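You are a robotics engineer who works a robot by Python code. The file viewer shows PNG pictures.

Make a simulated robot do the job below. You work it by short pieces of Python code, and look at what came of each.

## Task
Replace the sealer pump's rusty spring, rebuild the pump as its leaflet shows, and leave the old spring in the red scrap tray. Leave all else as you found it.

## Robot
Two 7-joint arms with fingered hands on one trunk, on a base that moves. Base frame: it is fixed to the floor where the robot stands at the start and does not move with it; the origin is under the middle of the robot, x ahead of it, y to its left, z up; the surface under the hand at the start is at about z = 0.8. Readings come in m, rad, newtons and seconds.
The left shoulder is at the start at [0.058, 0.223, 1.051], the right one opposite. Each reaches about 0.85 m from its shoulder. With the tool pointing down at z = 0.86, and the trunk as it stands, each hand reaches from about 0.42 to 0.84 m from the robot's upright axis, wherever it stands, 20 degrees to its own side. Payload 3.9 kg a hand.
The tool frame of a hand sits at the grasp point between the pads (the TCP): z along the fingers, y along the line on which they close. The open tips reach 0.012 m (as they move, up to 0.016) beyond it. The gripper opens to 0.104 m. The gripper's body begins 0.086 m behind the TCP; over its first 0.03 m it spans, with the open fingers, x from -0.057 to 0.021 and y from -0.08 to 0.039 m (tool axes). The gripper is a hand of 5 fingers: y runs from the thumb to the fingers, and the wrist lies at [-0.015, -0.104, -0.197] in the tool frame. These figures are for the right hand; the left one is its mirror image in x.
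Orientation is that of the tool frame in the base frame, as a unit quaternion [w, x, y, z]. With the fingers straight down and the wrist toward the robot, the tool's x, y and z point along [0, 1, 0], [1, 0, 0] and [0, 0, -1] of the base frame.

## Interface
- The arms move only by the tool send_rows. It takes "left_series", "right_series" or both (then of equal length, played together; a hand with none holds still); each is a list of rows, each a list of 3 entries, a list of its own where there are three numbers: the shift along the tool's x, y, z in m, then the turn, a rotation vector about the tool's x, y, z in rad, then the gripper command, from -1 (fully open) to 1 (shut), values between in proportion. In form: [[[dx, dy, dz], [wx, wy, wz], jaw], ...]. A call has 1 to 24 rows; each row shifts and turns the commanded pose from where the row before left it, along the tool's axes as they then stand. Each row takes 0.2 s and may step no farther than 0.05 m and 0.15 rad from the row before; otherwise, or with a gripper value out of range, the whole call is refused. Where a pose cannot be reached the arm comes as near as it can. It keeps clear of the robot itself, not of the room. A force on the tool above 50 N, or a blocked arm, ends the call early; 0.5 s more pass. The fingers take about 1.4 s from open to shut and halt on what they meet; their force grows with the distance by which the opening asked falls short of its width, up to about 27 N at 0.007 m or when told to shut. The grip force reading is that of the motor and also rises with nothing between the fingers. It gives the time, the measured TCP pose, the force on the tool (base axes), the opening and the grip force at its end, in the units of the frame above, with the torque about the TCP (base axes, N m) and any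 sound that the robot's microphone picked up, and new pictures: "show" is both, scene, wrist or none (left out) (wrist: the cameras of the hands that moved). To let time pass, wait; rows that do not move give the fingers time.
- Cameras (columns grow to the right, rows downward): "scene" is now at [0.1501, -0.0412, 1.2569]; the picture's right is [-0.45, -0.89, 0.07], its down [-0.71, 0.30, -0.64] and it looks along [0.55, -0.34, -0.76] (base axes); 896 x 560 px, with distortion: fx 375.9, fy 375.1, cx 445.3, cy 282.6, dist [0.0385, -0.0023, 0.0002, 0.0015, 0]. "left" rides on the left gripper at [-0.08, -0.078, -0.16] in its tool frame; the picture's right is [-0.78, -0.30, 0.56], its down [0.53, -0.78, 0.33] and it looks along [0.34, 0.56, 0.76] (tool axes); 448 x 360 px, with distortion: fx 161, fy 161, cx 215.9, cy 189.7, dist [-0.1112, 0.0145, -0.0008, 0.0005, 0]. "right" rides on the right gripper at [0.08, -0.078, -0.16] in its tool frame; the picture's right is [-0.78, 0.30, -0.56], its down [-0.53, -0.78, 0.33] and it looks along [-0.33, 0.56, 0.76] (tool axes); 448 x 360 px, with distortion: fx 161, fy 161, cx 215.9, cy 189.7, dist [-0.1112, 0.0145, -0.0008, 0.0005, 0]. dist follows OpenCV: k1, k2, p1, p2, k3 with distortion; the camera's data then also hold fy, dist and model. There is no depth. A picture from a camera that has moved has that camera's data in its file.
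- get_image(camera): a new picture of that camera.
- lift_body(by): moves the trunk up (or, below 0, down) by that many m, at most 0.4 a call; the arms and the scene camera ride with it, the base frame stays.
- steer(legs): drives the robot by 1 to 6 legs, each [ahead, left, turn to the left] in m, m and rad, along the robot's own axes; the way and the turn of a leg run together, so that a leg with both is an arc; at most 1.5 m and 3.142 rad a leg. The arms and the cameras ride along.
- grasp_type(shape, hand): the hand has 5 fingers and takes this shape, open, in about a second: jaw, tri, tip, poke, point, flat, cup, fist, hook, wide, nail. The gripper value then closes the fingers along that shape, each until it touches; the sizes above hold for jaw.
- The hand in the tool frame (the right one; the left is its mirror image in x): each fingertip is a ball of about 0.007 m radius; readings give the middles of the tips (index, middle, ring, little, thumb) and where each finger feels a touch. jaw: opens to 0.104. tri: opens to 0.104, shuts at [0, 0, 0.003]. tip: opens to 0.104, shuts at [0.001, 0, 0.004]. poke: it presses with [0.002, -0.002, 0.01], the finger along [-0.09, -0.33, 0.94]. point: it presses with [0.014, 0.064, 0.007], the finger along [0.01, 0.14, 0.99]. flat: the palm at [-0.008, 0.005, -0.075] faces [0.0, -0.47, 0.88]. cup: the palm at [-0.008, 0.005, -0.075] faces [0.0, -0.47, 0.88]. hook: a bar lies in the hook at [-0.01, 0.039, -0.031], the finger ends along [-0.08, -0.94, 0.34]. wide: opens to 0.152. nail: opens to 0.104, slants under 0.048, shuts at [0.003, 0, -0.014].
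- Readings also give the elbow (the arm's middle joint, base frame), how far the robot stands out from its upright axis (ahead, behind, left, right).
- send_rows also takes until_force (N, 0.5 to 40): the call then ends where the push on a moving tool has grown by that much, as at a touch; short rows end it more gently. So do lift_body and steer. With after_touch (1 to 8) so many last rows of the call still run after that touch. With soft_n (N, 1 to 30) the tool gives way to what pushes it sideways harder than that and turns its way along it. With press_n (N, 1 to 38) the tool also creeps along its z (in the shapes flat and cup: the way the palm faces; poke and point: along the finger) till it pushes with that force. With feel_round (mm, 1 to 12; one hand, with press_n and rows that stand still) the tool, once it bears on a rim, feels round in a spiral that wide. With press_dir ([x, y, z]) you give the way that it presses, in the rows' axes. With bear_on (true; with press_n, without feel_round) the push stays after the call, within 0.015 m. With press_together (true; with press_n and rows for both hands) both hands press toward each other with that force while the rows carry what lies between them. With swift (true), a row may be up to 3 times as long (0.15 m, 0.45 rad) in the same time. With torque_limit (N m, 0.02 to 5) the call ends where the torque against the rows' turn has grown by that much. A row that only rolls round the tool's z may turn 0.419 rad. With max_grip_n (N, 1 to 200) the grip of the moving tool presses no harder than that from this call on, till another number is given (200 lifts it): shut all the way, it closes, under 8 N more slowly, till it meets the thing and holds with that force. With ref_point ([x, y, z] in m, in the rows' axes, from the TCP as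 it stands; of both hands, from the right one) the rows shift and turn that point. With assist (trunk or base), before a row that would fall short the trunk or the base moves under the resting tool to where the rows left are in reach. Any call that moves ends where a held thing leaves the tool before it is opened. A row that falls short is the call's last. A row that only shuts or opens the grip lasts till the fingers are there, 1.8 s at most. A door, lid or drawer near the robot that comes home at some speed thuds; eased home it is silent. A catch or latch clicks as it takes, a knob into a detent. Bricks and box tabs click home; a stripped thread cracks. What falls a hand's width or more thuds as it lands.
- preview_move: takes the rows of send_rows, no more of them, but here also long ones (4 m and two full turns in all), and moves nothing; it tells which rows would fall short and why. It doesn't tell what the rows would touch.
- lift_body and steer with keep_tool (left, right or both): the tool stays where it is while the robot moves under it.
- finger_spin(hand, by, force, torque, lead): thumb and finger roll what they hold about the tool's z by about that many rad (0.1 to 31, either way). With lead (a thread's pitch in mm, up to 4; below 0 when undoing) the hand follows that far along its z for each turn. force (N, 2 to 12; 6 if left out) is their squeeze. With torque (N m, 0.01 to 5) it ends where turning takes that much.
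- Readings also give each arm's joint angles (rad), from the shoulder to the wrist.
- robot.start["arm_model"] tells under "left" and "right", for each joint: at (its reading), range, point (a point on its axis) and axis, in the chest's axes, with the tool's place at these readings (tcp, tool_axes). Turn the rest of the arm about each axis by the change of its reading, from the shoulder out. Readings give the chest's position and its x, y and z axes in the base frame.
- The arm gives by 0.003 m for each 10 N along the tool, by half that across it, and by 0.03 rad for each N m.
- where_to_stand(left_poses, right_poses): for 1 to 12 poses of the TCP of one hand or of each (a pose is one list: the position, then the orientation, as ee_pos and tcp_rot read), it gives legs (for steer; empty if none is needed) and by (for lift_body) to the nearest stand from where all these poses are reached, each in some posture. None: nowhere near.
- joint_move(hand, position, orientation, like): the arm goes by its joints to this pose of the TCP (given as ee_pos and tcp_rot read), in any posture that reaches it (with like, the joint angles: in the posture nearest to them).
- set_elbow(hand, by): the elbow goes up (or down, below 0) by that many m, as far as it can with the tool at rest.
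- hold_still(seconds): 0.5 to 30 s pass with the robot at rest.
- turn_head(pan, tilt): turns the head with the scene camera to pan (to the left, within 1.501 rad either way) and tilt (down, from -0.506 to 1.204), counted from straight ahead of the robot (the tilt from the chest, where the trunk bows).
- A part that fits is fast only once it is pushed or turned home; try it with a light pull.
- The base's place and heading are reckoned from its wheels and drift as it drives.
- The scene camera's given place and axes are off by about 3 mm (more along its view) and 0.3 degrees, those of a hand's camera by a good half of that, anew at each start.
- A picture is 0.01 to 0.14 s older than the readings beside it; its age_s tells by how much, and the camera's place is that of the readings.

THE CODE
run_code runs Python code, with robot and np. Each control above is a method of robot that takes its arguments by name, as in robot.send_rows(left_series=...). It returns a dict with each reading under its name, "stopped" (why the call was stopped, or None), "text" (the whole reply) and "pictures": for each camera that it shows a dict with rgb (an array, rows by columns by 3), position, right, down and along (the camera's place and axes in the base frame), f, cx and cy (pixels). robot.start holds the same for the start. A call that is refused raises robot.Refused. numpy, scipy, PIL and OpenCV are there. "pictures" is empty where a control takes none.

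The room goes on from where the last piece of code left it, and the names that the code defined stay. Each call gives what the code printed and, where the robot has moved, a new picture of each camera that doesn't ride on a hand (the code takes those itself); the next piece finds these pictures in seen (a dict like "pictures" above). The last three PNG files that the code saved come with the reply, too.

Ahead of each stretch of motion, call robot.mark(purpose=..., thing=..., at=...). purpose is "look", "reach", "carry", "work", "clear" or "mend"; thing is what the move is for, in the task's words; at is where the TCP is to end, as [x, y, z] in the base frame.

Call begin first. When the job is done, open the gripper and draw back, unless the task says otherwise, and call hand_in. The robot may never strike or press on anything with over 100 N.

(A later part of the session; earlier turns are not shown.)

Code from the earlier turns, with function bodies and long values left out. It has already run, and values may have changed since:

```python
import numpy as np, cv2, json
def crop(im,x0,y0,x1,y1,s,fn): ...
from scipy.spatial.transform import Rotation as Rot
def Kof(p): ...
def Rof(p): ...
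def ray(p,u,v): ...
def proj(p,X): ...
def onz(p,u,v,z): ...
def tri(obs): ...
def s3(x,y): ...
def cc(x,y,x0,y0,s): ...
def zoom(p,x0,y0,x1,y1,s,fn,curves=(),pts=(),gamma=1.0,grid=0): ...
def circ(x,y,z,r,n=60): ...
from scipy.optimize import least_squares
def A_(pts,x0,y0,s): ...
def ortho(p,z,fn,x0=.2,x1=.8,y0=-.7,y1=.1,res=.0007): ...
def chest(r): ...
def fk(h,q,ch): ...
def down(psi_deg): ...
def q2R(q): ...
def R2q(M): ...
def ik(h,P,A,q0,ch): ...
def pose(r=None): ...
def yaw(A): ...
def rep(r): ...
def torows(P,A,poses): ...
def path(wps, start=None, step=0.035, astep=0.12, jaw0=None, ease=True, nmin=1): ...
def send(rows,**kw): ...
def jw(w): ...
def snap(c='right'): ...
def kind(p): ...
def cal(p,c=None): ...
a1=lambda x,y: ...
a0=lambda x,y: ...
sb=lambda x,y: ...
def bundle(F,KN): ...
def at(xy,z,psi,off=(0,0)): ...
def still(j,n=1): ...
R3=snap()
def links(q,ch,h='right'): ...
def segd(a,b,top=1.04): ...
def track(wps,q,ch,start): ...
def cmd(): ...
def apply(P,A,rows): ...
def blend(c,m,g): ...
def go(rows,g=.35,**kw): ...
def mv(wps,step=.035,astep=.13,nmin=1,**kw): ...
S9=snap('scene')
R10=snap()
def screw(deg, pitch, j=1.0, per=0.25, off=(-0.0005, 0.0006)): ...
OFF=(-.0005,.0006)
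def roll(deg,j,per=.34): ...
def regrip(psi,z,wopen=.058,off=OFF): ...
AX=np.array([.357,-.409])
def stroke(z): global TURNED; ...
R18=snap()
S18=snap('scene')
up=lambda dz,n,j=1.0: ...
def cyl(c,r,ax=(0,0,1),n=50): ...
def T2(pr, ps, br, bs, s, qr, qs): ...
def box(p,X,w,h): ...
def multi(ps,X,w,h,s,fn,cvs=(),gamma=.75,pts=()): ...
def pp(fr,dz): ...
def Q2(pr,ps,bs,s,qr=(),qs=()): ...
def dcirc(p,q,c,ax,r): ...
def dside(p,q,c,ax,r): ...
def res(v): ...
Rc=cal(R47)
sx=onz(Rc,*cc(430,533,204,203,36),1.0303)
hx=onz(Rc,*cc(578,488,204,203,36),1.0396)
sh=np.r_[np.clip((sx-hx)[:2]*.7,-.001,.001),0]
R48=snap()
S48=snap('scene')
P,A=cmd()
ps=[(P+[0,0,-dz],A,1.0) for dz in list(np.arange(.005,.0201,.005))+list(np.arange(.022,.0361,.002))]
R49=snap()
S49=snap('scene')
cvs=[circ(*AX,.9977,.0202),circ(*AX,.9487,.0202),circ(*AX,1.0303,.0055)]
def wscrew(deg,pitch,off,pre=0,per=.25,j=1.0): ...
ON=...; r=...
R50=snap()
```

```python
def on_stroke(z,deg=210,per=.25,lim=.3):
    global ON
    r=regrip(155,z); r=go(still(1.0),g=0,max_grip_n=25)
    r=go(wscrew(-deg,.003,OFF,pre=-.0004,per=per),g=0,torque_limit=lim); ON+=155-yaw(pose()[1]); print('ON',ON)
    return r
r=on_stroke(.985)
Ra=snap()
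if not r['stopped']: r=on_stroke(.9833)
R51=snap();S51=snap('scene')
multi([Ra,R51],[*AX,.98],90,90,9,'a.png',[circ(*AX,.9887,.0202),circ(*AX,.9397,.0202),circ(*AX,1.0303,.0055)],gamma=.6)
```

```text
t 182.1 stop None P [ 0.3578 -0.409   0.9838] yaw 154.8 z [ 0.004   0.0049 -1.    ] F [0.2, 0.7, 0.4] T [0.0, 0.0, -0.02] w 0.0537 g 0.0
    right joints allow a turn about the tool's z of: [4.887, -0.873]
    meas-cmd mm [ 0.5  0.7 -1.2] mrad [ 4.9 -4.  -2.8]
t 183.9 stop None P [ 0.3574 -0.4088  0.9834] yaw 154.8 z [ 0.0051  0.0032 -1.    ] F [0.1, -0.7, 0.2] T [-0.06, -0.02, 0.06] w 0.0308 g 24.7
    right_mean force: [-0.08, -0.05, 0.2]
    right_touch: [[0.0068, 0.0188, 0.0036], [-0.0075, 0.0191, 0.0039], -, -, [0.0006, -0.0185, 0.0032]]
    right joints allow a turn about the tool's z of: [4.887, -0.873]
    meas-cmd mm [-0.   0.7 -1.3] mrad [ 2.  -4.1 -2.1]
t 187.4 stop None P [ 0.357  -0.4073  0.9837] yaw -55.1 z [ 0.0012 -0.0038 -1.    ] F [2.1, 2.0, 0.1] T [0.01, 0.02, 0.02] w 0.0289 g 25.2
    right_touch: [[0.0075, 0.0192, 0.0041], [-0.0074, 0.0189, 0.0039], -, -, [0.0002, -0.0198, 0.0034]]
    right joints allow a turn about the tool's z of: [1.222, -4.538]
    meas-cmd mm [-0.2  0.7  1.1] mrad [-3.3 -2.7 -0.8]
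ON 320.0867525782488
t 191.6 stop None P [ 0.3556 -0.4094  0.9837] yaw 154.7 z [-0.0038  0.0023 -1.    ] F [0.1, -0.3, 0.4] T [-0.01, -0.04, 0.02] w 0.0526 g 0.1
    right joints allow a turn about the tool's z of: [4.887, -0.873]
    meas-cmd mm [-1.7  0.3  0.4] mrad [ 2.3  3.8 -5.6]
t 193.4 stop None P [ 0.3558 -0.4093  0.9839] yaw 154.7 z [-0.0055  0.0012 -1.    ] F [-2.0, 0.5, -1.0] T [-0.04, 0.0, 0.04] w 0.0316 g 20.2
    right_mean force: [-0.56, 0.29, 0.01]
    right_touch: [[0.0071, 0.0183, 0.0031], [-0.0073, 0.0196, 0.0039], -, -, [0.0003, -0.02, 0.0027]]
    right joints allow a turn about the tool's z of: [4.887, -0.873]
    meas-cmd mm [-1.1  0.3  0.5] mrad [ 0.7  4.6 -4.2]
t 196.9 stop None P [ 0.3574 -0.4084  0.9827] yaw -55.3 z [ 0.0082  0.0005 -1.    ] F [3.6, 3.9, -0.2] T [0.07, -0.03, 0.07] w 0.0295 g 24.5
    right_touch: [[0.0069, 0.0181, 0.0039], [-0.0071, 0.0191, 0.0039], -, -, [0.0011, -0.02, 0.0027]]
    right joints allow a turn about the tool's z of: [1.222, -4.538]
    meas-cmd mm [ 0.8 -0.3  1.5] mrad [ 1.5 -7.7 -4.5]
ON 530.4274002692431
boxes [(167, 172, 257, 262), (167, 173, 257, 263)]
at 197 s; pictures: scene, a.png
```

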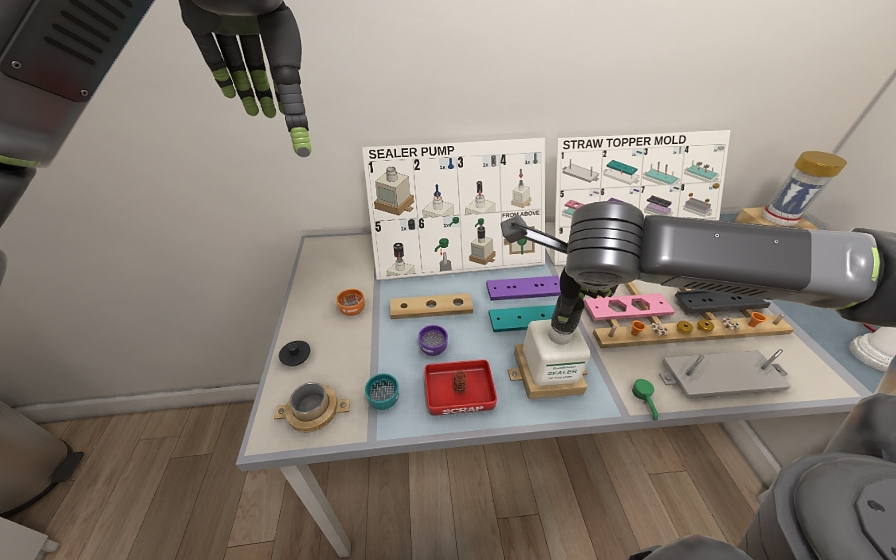

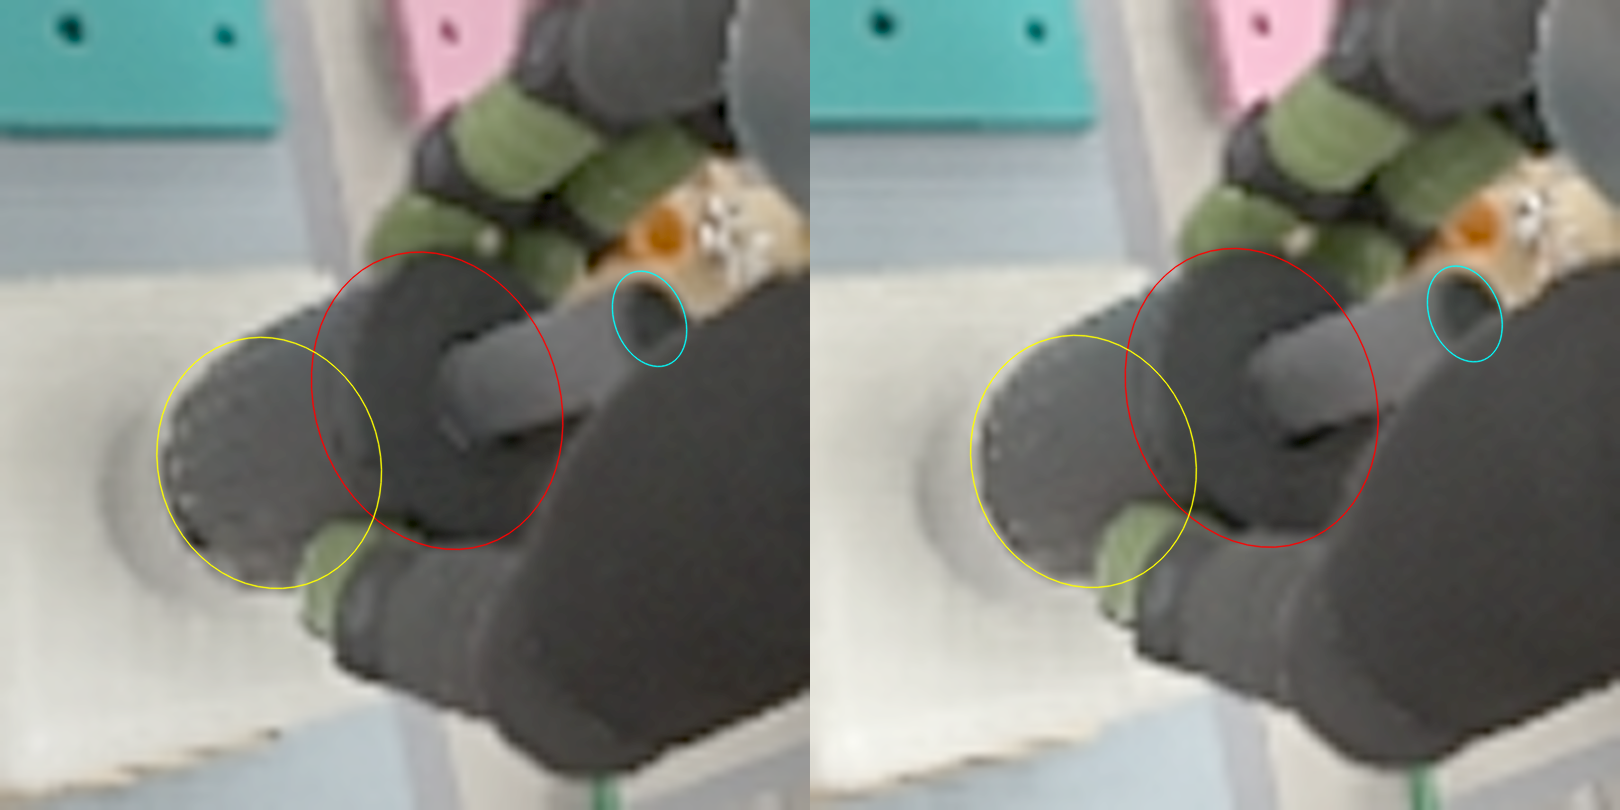

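```python
def on_stroke(z,deg=210,per=.25,lim=.3):
    global ON
    r=regrip(155,z); r=go(still(1.0),g=0,max_grip_n=25)
    r=go(wscrew(-deg,.003,(-.001,.0005),pre=-.0004,per=per),g=0,torque_limit=lim); ON+=155-yaw(pose()[1]); print('ON',ON)
    return r
r=on_stroke(.9815)
Ra=snap()
if not r['stopped']: r=on_stroke(.9798,per=.2)
R52=snap();S52=snap('scene')
cvs=[circ(*AX,.9887,.0202),circ(*AX,.9397,.0202),circ(*AX,1.0303,.0055)]
multi([R52,R10],[*AX,.98],90,90,9,'a.png',cvs,gamma=.6)
multi([S52,S9],[*AX,.95],60,60,12,'b.png',cvs[1:2],gamma=.8)
```

```text
t 201.6 stop None P [ 0.3573 -0.4116  0.9815] yaw 155.1 z [-0.0015  0.0061 -1.    ] F [-0.1, 0.2, -1.0] T [-0.02, -0.01, 0.04] w 0.0535 g 0.0
    right joints allow a turn about the tool's z of: [4.887, -0.873]
    meas-cmd mm [-0.  -1.9  0. ] mrad [6.1 1.5 1.6]
t 202.9 stop None P [ 0.3572 -0.4118  0.9812] yaw 154.9 z [-0.0005  0.0044 -1.    ] F [-0.8, -1.0, 0.1] T [0.04, 0.04, 0.04] w 0.0334 g 17.5
    right_mean force: [-0.85, 0.23, 0.31]
    right_touch: [[0.006, 0.0209, 0.0039], [-0.008, 0.0211, 0.0045], -, -, [-0.0007, -0.0189, 0.0031]]
    right joints allow a turn about the tool's z of: [4.887, -0.873]
    meas-cmd mm [-0.1 -1.6 -0.3] mrad [ 2.9  0.1 -1.6]
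t 206.5 stop None P [ 0.3604 -0.4066  0.9802] yaw -54.8 z [ 0.0094 -0.0033 -0.9999] F [2.8, 5.1, 0.0] T [0.11, 0.0, 0.04] w 0.0303 g 24.6
    right_touch: [[0.0063, 0.0185, 0.0028], [-0.0096, 0.0202, 0.0035], -, -, [-0.0025, -0.0197, 0.0033]]
    right joints allow a turn about the tool's z of: [1.222, -4.538]
    meas-cmd mm [2.6 1.5 0.8] mrad [-1.8 -9.9  2.5]
ON 740.2625619442454
t 211.5 stop None P [ 0.3573 -0.41    0.9803] yaw 155.0 z [ 0.0023  0.0038 -1.    ] F [0.6, 1.0, 0.9] T [0.02, 0.0, 0.01] w 0.0545 g 0.1
    right joints allow a turn about the tool's z of: [4.887, -0.873]
    meas-cmd mm [-0.  -0.3  0.5] mrad [ 3.8 -2.3 -0.1]
t 212.9 stop None P [ 0.3572 -0.4089  0.9804] yaw 154.9 z [ 0.  0. -1.] F [-0.4, -0.5, 0.1] T [0.01, 0.02, 0.06] w 0.0338 g 24.9
    right_mean force: [-0.32, -0.13, 0.13]
    right_touch: [[0.0062, 0.0197, 0.0036], [-0.0075, 0.0193, 0.0036], -, -, [0.0005, -0.0189, 0.0025]]
    right joints allow a turn about the tool's z of: [4.887, -0.873]
    meas-cmd mm [-0.1  0.9  0.5] mrad [-1.   0.6 -1.1]
t 217.8 stop None P [ 0.3573 -0.4094  0.9784] yaw -55.1 z [-0.0007 -0.0044 -1.    ] F [-2.0, -0.7, 1.0] T [0.02, 0.01, 0.05] w 0.0304 g 25.4
    right_touch: [[0.007, 0.0188, 0.0042], [-0.007, 0.0195, 0.004], -, -, [0.0029, -0.02, 0.0032]]
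    right joints allow a turn about the tool's z of: [1.222, -4.538]
    meas-cmd mm [-0.5 -1.7  0.6] mrad [-3.9 -0.3 -1.5]
ON 950.3491593982286
boxes [(170, 171, 260, 261), (169, 172, 259, 262)]
boxes [(532, 291, 592, 351), (534, 288, 594, 348)]
at 218 s; pictures: scene, a.png, b.png
```

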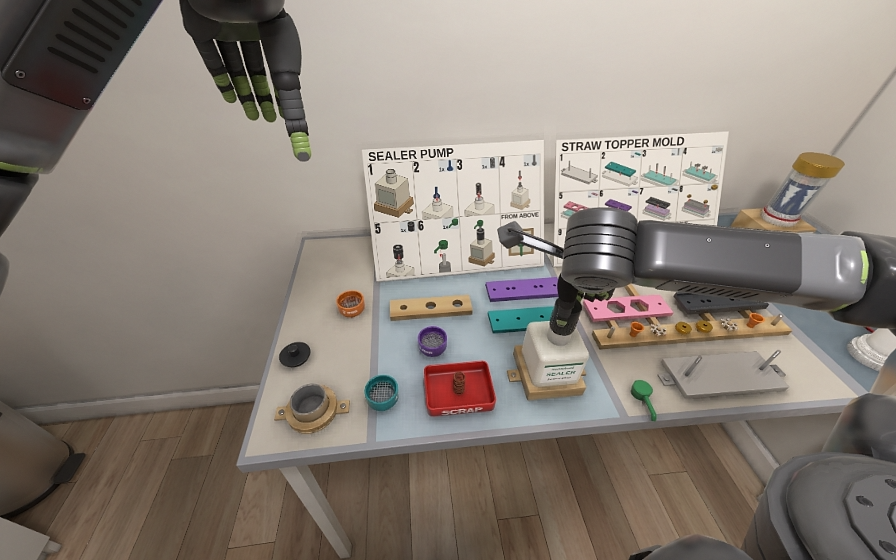

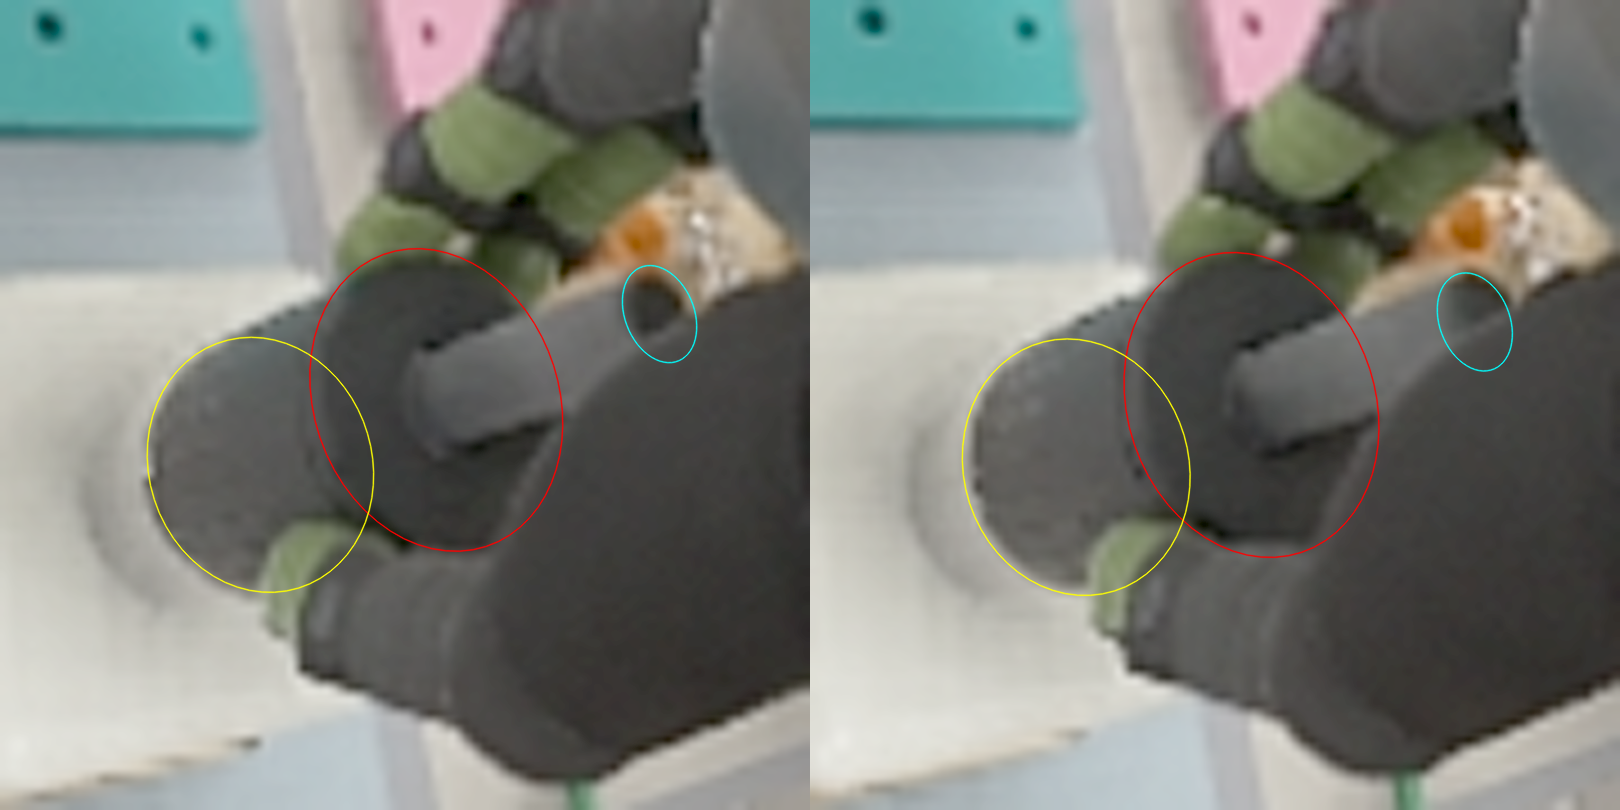

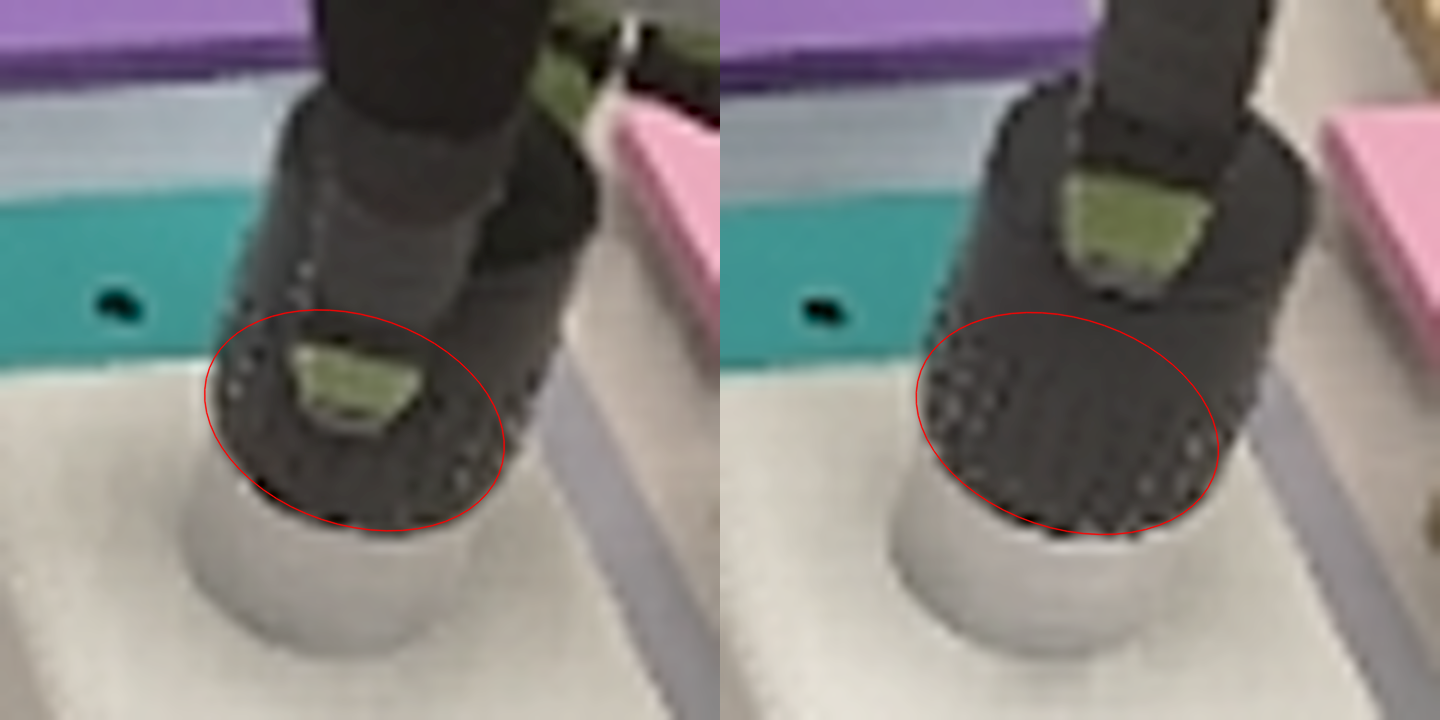

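```python
r=regrip(155,.978); r=go(still(1.0),g=0,max_grip_n=200)
r=go(wscrew(-190,.003,(-.0008,.0005),pre=-.0002,per=.075),g=0,torque_limit=.35); ON+=155-yaw(pose()[1]); print('ON',ON)
print(r['right_fingertips'])
R53=snap();S53=snap('scene')
multi([R53,S53],[*AX,.97],90,90,9,'a.png',cvs,gamma=.6)
```

```text
t 222.1 stop None P [ 0.3593 -0.4085  0.9769] yaw 155.2 z [ 0.0023  0.0038 -1.    ] F [-0.2, -0.3, 0.0] T [0.0, -0.01, -0.01] w 0.0537 g 0.0
    right joints allow a turn about the tool's z of: [4.887, -0.873]
    meas-cmd mm [ 2.   1.2 -1.1] mrad [ 3.8 -2.3  3.3]
t 224.4 stop None P [ 0.3592 -0.4084  0.9767] yaw 154.9 z [ 0.0023  0.0038 -1.    ] F [3.1, 2.1, -0.5] T [0.0, -0.04, -0.01] w 0.0306 g 27.6
    right_mean force: [0.08, 0.38, 0.05]
    right_touch: [[0.0078, 0.0198, 0.0039], [-0.0076, 0.0209, 0.0043], -, -, [-0.0017, -0.0195, 0.0026]]
    right joints allow a turn about the tool's z of: [4.887, -0.873]
    meas-cmd mm [ 1.4  1.  -1. ] mrad [ 2.9 -1.7 -2. ]
t 229.4 stop None P [ 0.3574 -0.4097  0.9763] yaw 54.0 z [-0.005  -0.0026 -1.    ] F [2.3, -2.0, -0.2] T [-0.01, -0.02, 0.04] w 0.0294 g 27.3
    right_touch: [[0.0089, 0.0197, 0.0038], [-0.0074, 0.0202, 0.004], -, -, [0.0009, -0.0184, 0.0029]]
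    right joints allow a turn about the tool's z of: [3.142, -2.618]
    meas-cmd mm [ 0.6 -1.3 -0.4] mrad [-1.8  5.9  5. ]
t 232.9 stop stopped in row 11 (right hand): the torque grew by the amount asked; the commanded pose is now the measured one P [ 0.3554 -0.4086  0.9764] yaw 13.2 z [ 0.0009  0.0044 -1.    ] F [-0.7, -2.4, 0.4] T [-0.01, 0.03, 0.39] w 0.0273 g 26.8
    right_touch: [[0.0082, 0.0187, 0.0044], [-0.007, 0.0209, 0.0043], -, -, [-0.0006, -0.0195, 0.0032]]
    right joints allow a turn about the tool's z of: [2.443, -3.316]
    stopped in row 11 (right hand): the torque grew by the amount asked; the commanded pose is now the measured one
ON 1092.1142937930556
[[0.0086, 0.0231, 0.0041], [-0.0083, 0.0236, 0.0039], [-0.0252, -0.0054, -0.0657], [-0.0372, -0.006, -0.0707], [-0.002, -0.0241, 0.0027]]
boxes [(165, 174, 255, 264), (521, 266, 611, 356)]
at 233 s; pictures: scene, a.png
```

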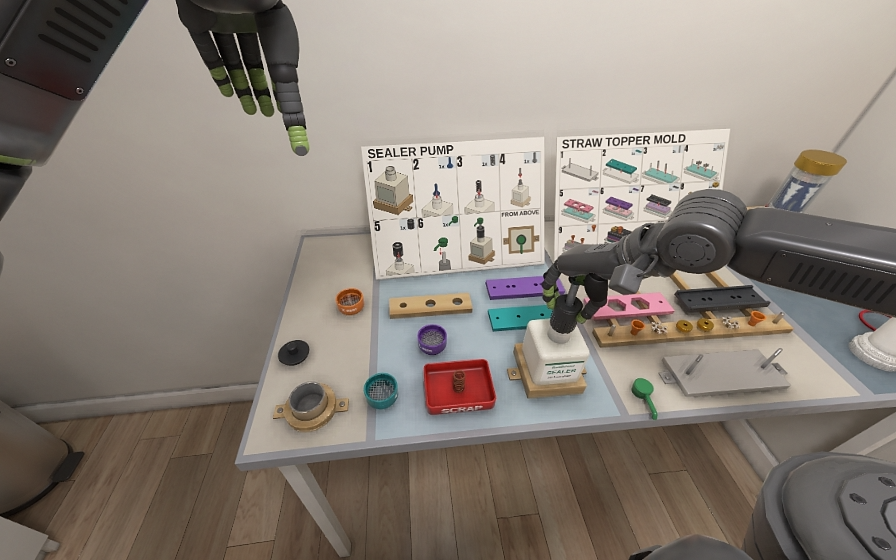

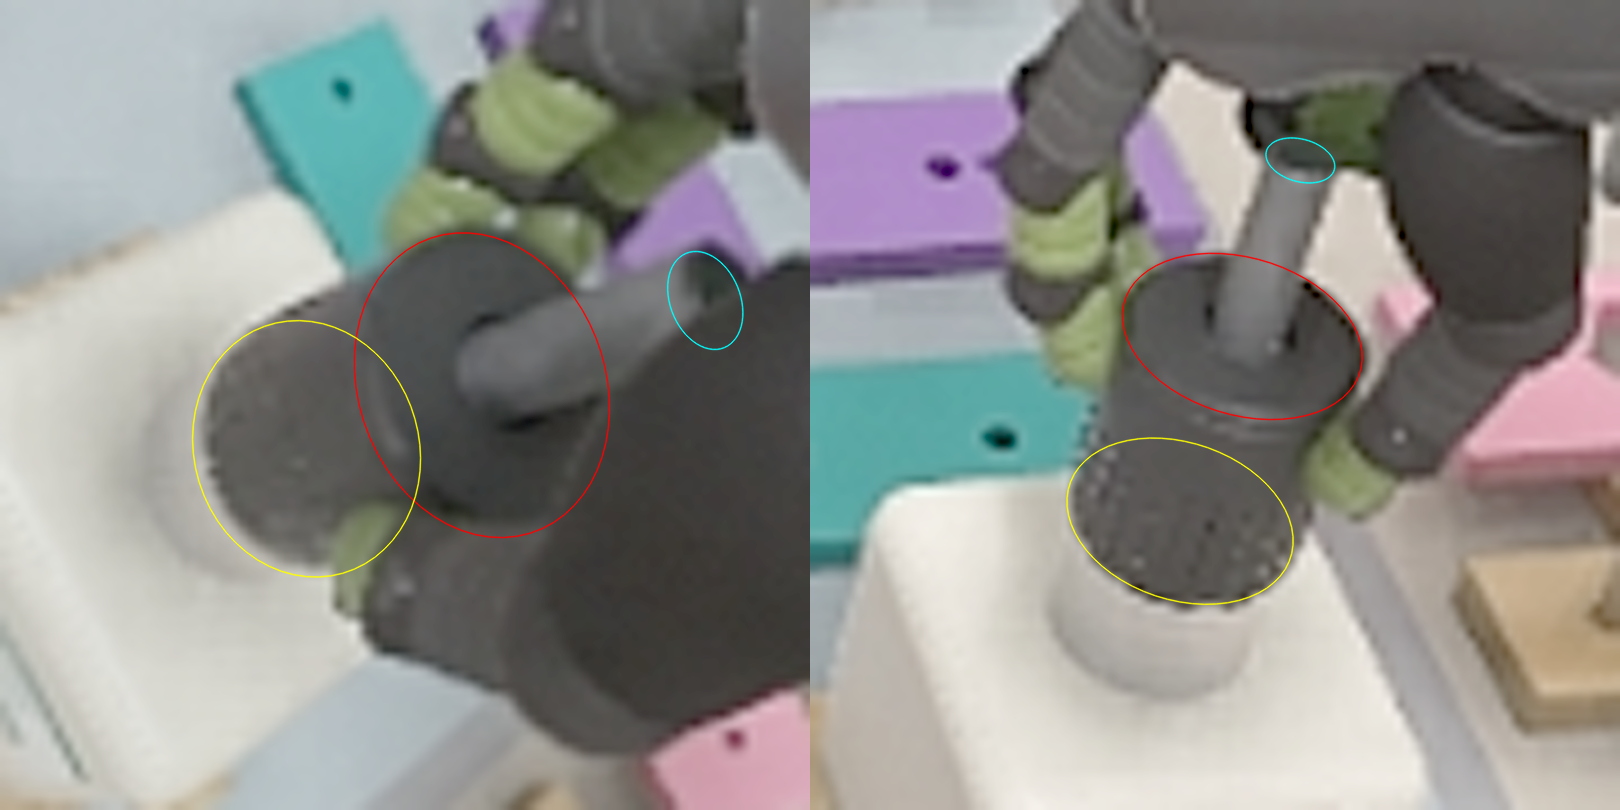

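```python
r=go(wscrew(-3,0,(-.0008,.0005),per=.014)+still(1.0,2),g=0,torque_limit=.12)
print(r['right_fingertips'])
```

```text
t 234.0 stop stopped in row 4 (right hand): the torque grew by the amount asked; the commanded pose is now the measured one P [ 0.3554 -0.4085  0.9763] yaw 12.6 z [ 0.0034  0.0075 -1.    ] F [0.3, -2.9, 0.8] T [-0.03, 0.01, 0.5] w 0.0273 g 26.8
    right_touch: [[0.006, 0.0192, 0.0034], [-0.0067, 0.0204, 0.0041], -, -, [-0.0012, -0.0186, 0.0036]]
    right joints allow a turn about the tool's z of: [2.443, -3.316]
    stopped in row 4 (right hand): the torque grew by the amount asked; the commanded pose is now the measured one
[[0.0086, 0.0231, 0.0041], [-0.0083, 0.0236, 0.0039], [-0.0252, -0.0054, -0.0657], [-0.0372, -0.006, -0.0707], [-0.0012, -0.0236, 0.0029]]
at 234 s; pictures: scene
```

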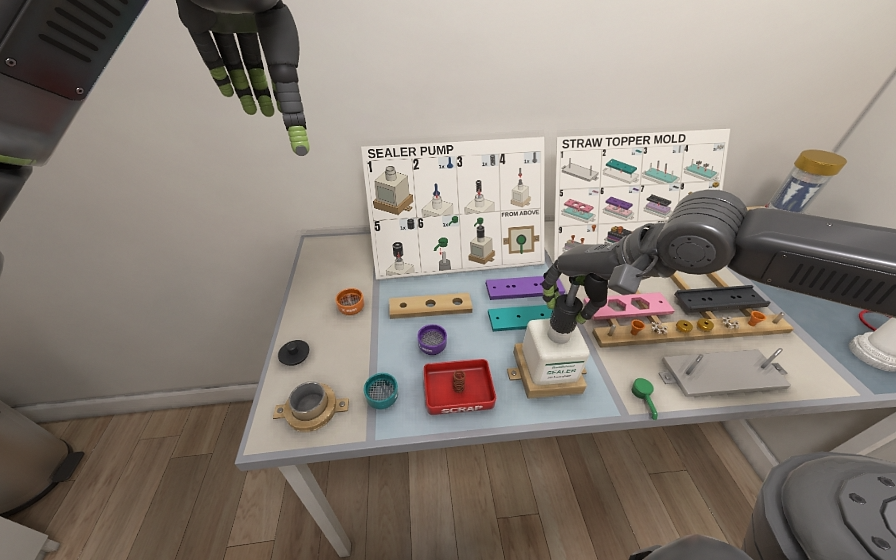

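```python
robot.mark(purpose='clear',thing='pump collar',at=[*AX,1.06])
r=go(still(jw(.056)),g=.4)
HQ=np.array([.2480,-.5315]); HOFF=(-.0005,-.0005)
G=at(HQ,.845,50,HOFF)
r=mv([([.3565,-.4085,1.02],14,jw(.056)),([.356,-.4095,1.055],17,jw(.056))],step=.03)
R54=snap();S54=snap('scene')
robot.mark(purpose='reach',thing='pump head',at=[*G[:2],.8176])
r=mv([([.33,-.44,1.066],26,jw(.054)),([.275,-.505,1.02],42,jw(.052)),([*G[:2],.92],50,jw(.052)),(G,50,jw(.052))],step=.033)
R55=snap();S55=snap('scene')
bs=multi([R55,S55],[HQ[0]-.015,HQ[1]+.005,.815],80,70,10,'a.png',[circ(*HQ,.8225,.016)],gamma=.8)
multi([R54,S54],[*AX,.99],90,90,9,'b.png',cvs,gamma=.6)
```

```text
t 236.4 stop None P [ 0.3566 -0.4074  0.9763] yaw 11.9 z [-0.0006  0.0056 -1.    ] F [-0.1, -0.6, -0.3] T [0.0, 0.02, 0.0] w 0.0563 g 0.0
    right_mean force: [-0.05, -0.42, -0.1]
    right joints allow a turn about the tool's z of: [2.443, -3.316]
    meas-cmd mm [1.2 1.1 0. ] mrad [ -1.8   4.1 -12.8]
t 237.4 stop None P [ 0.357  -0.4096  1.0542] yaw 16.5 z [ 0.0032 -0.0024 -1.    ] F [0.4, 0.7, 0.4] T [0.0, -0.02, 0.04] w 0.0563 g 0.1
    right joints allow a turn about the tool's z of: [1.396, -3.142]
    meas-cmd mm [ 1.  -0.1 -0.8] mrad [-2.4 -3.2 -8.5]
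t 239.9 stop None P [ 0.2476 -0.5288  0.8437] yaw 50.0 z [ 0.0026  0.0012 -1.    ] F [0.0, 0.2, 0.4] T [-0.02, 0.0, -0.04] w 0.0522 g 0.0
    right joints allow a turn about the tool's z of: [0.698, -2.269]
    meas-cmd mm [-0.3  2.  -1.3] mrad [ 1.2 -2.6  0.2]
boxes [(151, 187, 231, 257), (605, 361, 685, 431)]
boxes [(146, 180, 236, 270), (524, 257, 614, 347)]
at 240 s; pictures: scene, a.png, b.png
```

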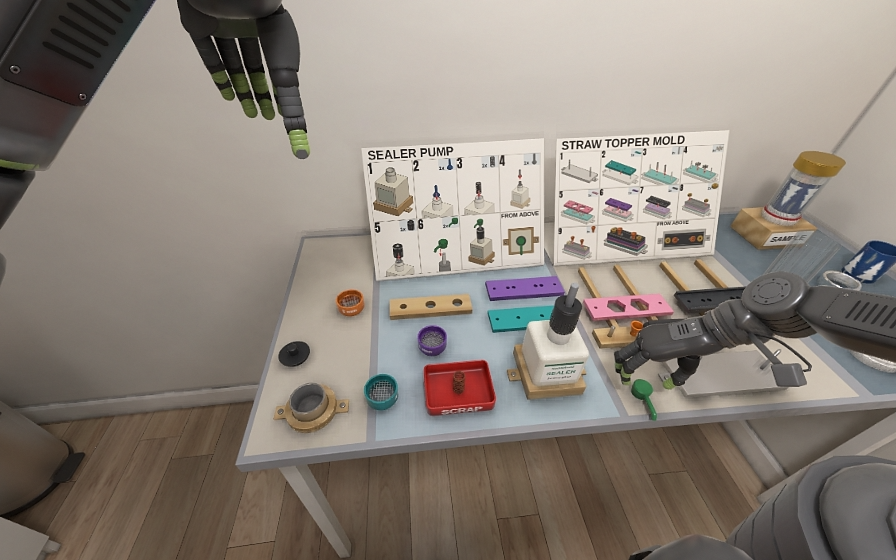

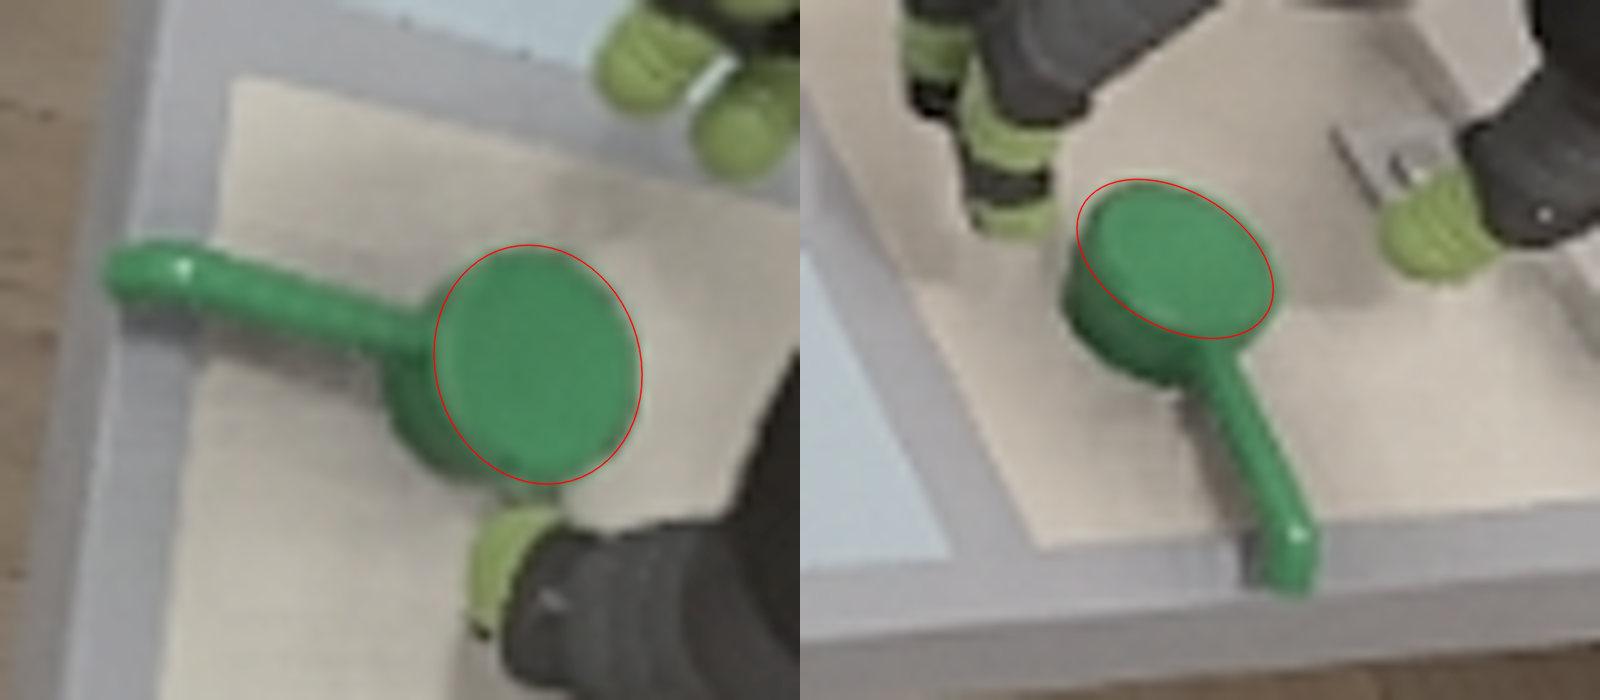

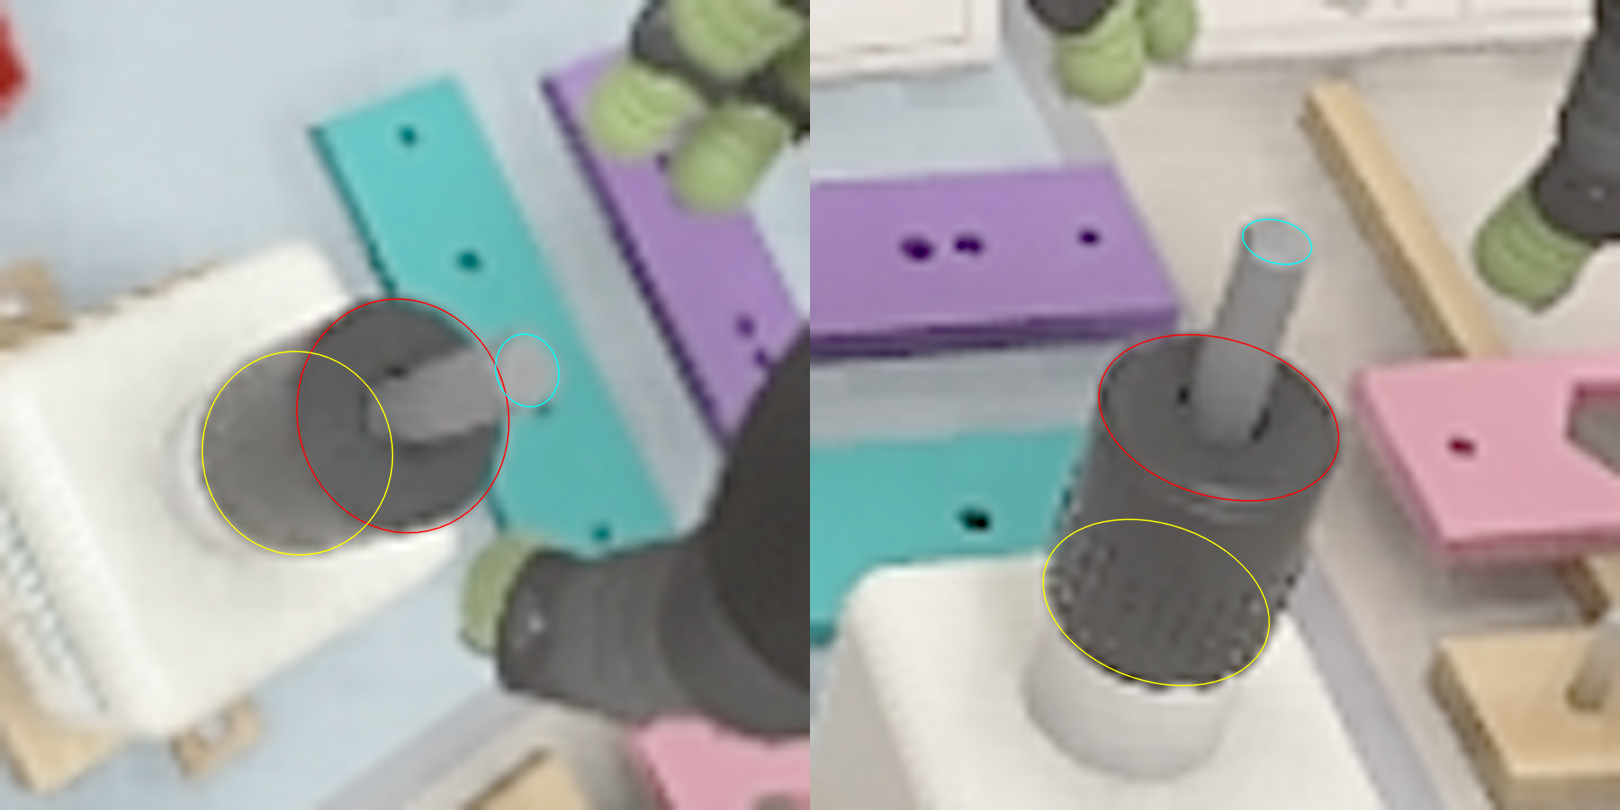

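```python
c=T2(R55,S55,*bs,10,(538,364),(1180,263)); nz=T2(R55,S55,*bs,10,(125,275),(1290,580)); print(c,nz,np.degrees(np.arctan2(*(nz[0]-c[0])[1::-1])))
G=at([.2478,-.5320],.8192,50,HOFF)
robot.mark(purpose='reach',thing='pump head',at=G.tolist())
r=mv([(G,50,jw(.046))],step=.011)
r=go(still(1.0)+still(1.0,2),g=.2,max_grip_n=200); print(r['right_fingertips'])
robot.mark(purpose='carry',thing='pump head',at=[*AX,1.04])
HPS=55
G=at(AX,1.060,HPS,HOFF)
r=mv([([*cmd()[0][:2],.85],50,1),([.256,-.522,.97],51,1),([.29,-.482,1.06],53,1),([.343,-.424,1.075],HPS,1),(G,HPS,1)],step=.028)
R56=snap();S56=snap('scene')
P,A=pose()
cvs=[cyl(P+A@[*HOFF,-.003],.016),cyl(P+A@[*HOFF,.0187],.014),circ(*AX,1.0303,.0055),circ(*AX,.9887,.0202)]
bs=multi([R56,S56],[AX[0]-.01,AX[1],1.035],90,80,9,'a.png',cvs,gamma=.7)
multi([R56,S56],[AX[0]-.01,AX[1],1.035],90,80,9,'b.png',gamma=.7)
```

```text
(array([ 0.2469, -0.5316,  0.8227]), [array([-0.2, -0. ]), array([-0. , -0.2])]) (array([ 0.1988, -0.5081,  0.8118]), [array([-0.3,  0. ]), array([-0.1, -0.2])]) 153.98455188673847
t 240.9 stop None P [ 0.2473 -0.5311  0.8198] yaw 50.0 z [ 0.  0. -1.] F [0.1, -0.2, -0.4] T [-0.03, 0.02, 0.02] w 0.0454 g 0.1
    right joints allow a turn about the tool's z of: [0.698, -2.269]
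    meas-cmd mm [-0.4  0.2  0.6] mrad [-0.   0.   0.2]
t 242.7 stop None P [ 0.247  -0.5311  0.8197] yaw 50.0 z [ 0.  0. -1.] F [0.7, 0.0, 0.7] T [-0.03, 0.01, -0.01] w 0.0205 g 26.6
    right_mean force: [0.05, 0.01, 0.14]
    right_touch: [[0.0071, 0.0128, 0.0034], [-0.0059, 0.0132, 0.0039], -, -, [0.0001, -0.0159, 0.0031]]
    right joints allow a turn about the tool's z of: [0.698, -2.269]
    meas-cmd mm [-0.6  0.1  0.3] mrad [-0.   0.   0.2]
[[0.0096, 0.0171, 0.0037], [-0.0074, 0.0176, 0.0034], [-0.0245, -0.0067, -0.0615], [-0.0362, -0.0081, -0.0655], [-0.0004, -0.0205, 0.0027]]
t 245.9 stop None P [ 0.3583 -0.4081  1.06  ] yaw 54.8 z [-0.0012 -0.0038 -1.    ] F [0.3, -0.5, -0.6] T [-0.01, 0.02, 0.01] w 0.0204 g 26.5
    right_touch: [[0.0073, 0.0133, 0.0047], [-0.0057, 0.0142, 0.0045], -, -, [0.0014, -0.0161, 0.0033]]
    right joints allow a turn about the tool's z of: [2.094, -2.443]
    meas-cmd mm [1.4 0.2 0. ] mrad [-3.8  1.2 -2.9]
boxes [(150, 184, 240, 264), (537, 244, 627, 324)]
boxes [(150, 184, 240, 264), (537, 244, 627, 324)]
at 246 s; pictures: scene, a.png, b.png
```

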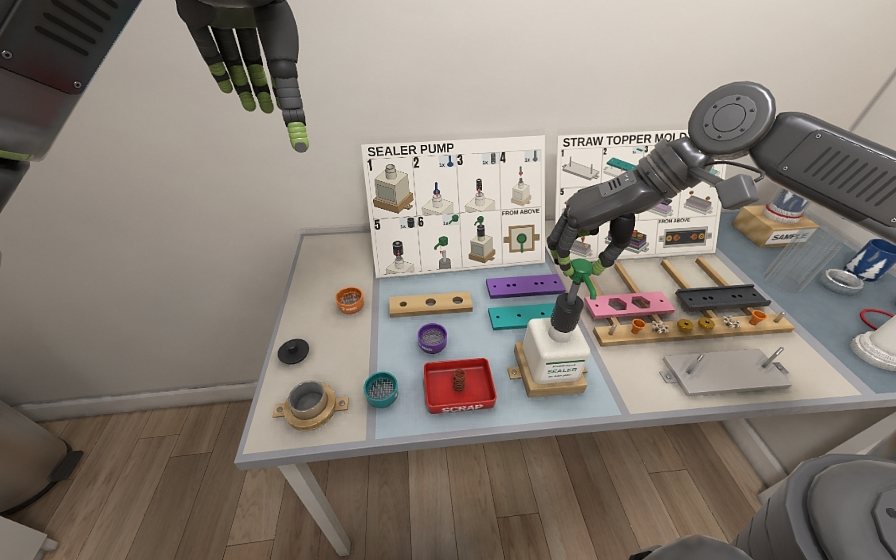

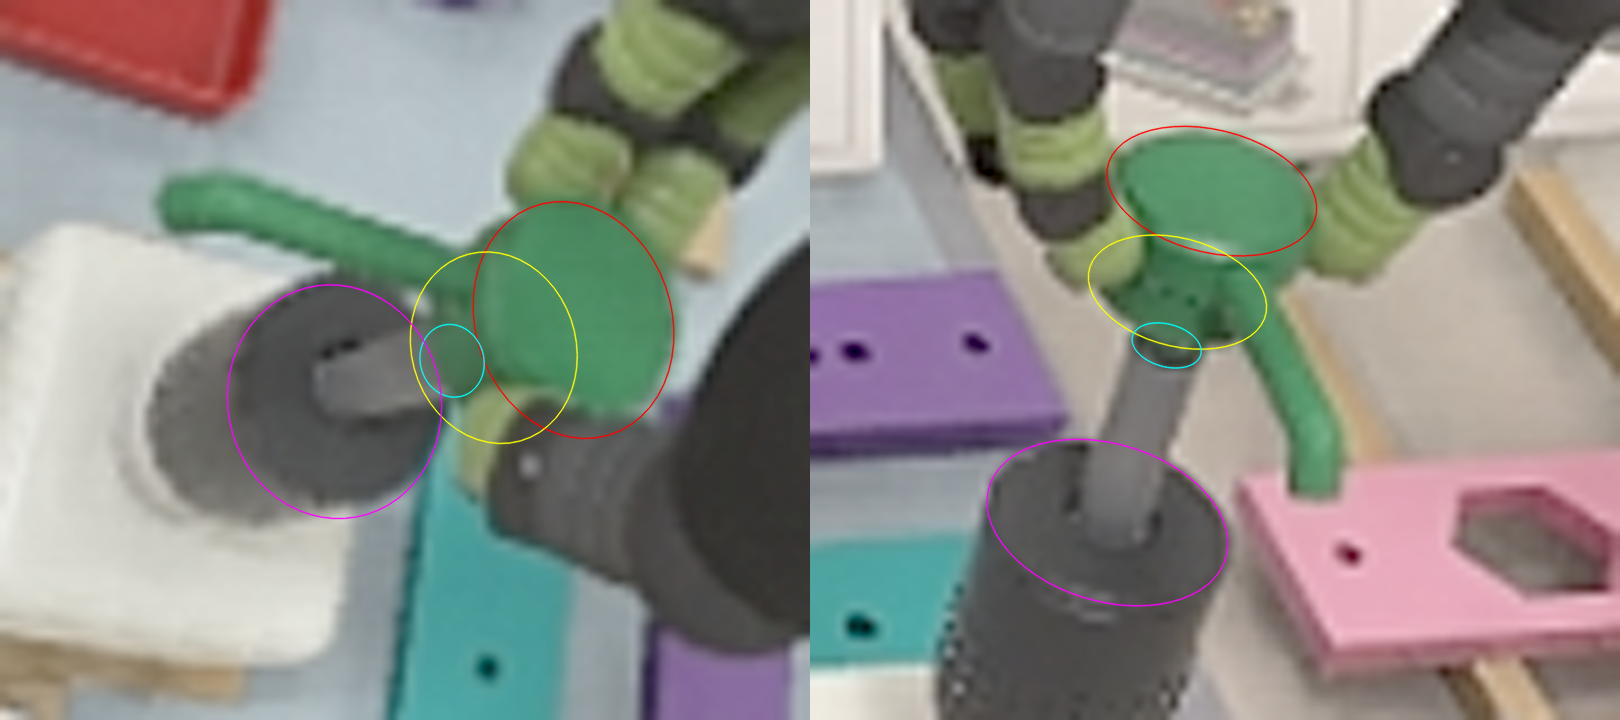

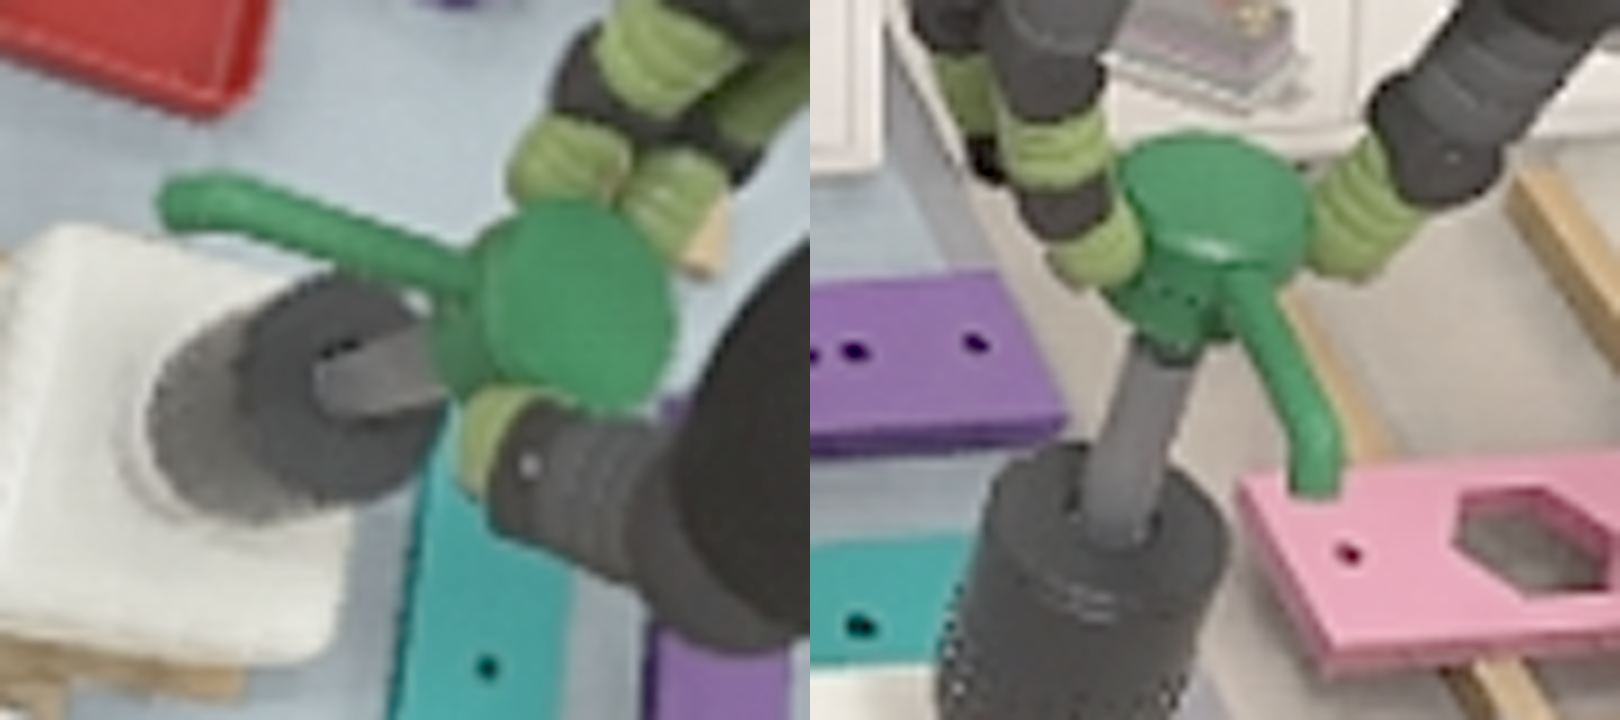

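```python
top=Q2(R56,S56,bs,9,[(520,210),(570,199),(630,225),(668,280),(676,335),(655,395),(610,420),(483,300),(500,365)],[(1130,150),(1170,132),(1220,133),(1280,160),(1312,205),(1290,245),(1215,252),(1150,228)])
bot=Q2(R56,S56,bs,9,[(432,320),(436,360),(455,392)],[(1100,295),(1135,326),(1180,343),(1225,343)])
def res(v):
    c=v[:3]; ax=np.array([v[3],v[4],1]); ax/=np.linalg.norm(ax)
    return [dcirc(p,q,c,ax,v[5]) for p,q in top]+[dcirc(p,q,c-ax*.0213,ax,v[6]) for p,q in bot]+[(v[5]-.0156)/.001,(v[6]-.0133)/.0006,v[3]/.05,v[4]/.05]
f=least_squares(res,[*(P+[0,0,.003]),0,0,.0157,.0133],x_scale=[.001]*3+[.01]*2+[.001]*2)
print(f.x,np.round(f.fun,1)); HT=f.x[:3]; hax=np.array([f.x[3],f.x[4],1]); hax/=np.linalg.norm(hax); HB=HT-hax*.0213; print('head top',HT,'bottom',HB,'in tool',A.T@(HT-P))
ct=Q2(R56,S56,bs,9,[(330,268),(270,297),(240,365),(255,445),(310,495),(370,500),(425,455)],[(990,495),(1020,455),(1070,441),(1190,468),(1229,535),(1195,590),(1100,596),(1020,560)])
f2=least_squares(lambda v:[dcirc(p,q,v[:3],(0,0,1),v[3]) for p,q in ct],[*AX,.9887,.02],x_scale=.001); print('collar top',f2.x,np.round(f2.fun,1))
nz=T2(R56,S56,*bs,9,(180,206),(1315,487)); print(nz,np.degrees(np.arctan2(*(nz[0]-HT)[1::-1])))
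# stem's centre line from its two edges in both views
ed=Q2(R56,S56,bs,9,[(370,341),(410,324),(360,416),(420,401)],[(1088,475),(1122,378),(1163,490),(1194,385)])
f3=least_squares(lambda v:[dside(p,q,np.array([v[0],v[1],1.02]),np.array([0,0,1.]),v[2]) for p,q in ed],[*f2.x[:2],.0055],x_scale=.001); print('stem',f3.x,np.round(f3.fun,1))
multi([R56,S56],[AX[0]-.01,AX[1],1.035],90,80,9,'a.png',[cyl(HT,f.x[5],hax),cyl(HB,f.x[6],hax),cyl(f2.x[:3],f2.x[3]),circ(*f3.x[:2],1.0303,.0055),circ(*f3.x[:2],.9887,.0055)],gamma=.7)
# first grip for comparison
multi([R3,R56],[AX[0]-.01,AX[1],1.04],90,80,9,'b.png',gamma=.7)
```

```text
[ 0.3588 -0.408   1.0635 -0.0216 -0.0047  0.0153  0.0128] [ 0.3 -0.   0.   0.2  0.3  0.4 -0.3 -0.4 -0.4 -1.3 -0.8 -0.3 -0.   0.6
  0.8  0.2 -0.1 -0.9 -0.9 -1.  -0.3 -0.   0.5  1.  -0.3 -0.8 -0.4 -0.1]
head top [ 0.3588 -0.408   1.0635] bottom [ 0.3592 -0.4079  1.0422] in tool [-0.0003  0.0004 -0.0035]
collar top [ 0.356  -0.4071  0.9919  0.0196] [ 0.7 -0.1 -1.  -0.9 -0.3  0.3  0.2 -0.1 -0.6 -0.6  0.6  0.6  0.7  0.3
  0.5]
(array([ 0.3091, -0.3873,  1.0514]), [array([-1.2,  0.4]), array([-0.7, -0.8])]) 157.46467354283791
stem [ 0.355  -0.4077  0.0057] [-0.1  0.  -0.2  0.1  0.1 -0.   0.3 -0.2]
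boxes [(150, 184, 240, 264), (537, 244, 627, 324)]
boxes [(163, 178, 253, 258), (152, 183, 242, 263)]
at 246 s; pictures: a.png, b.png
```

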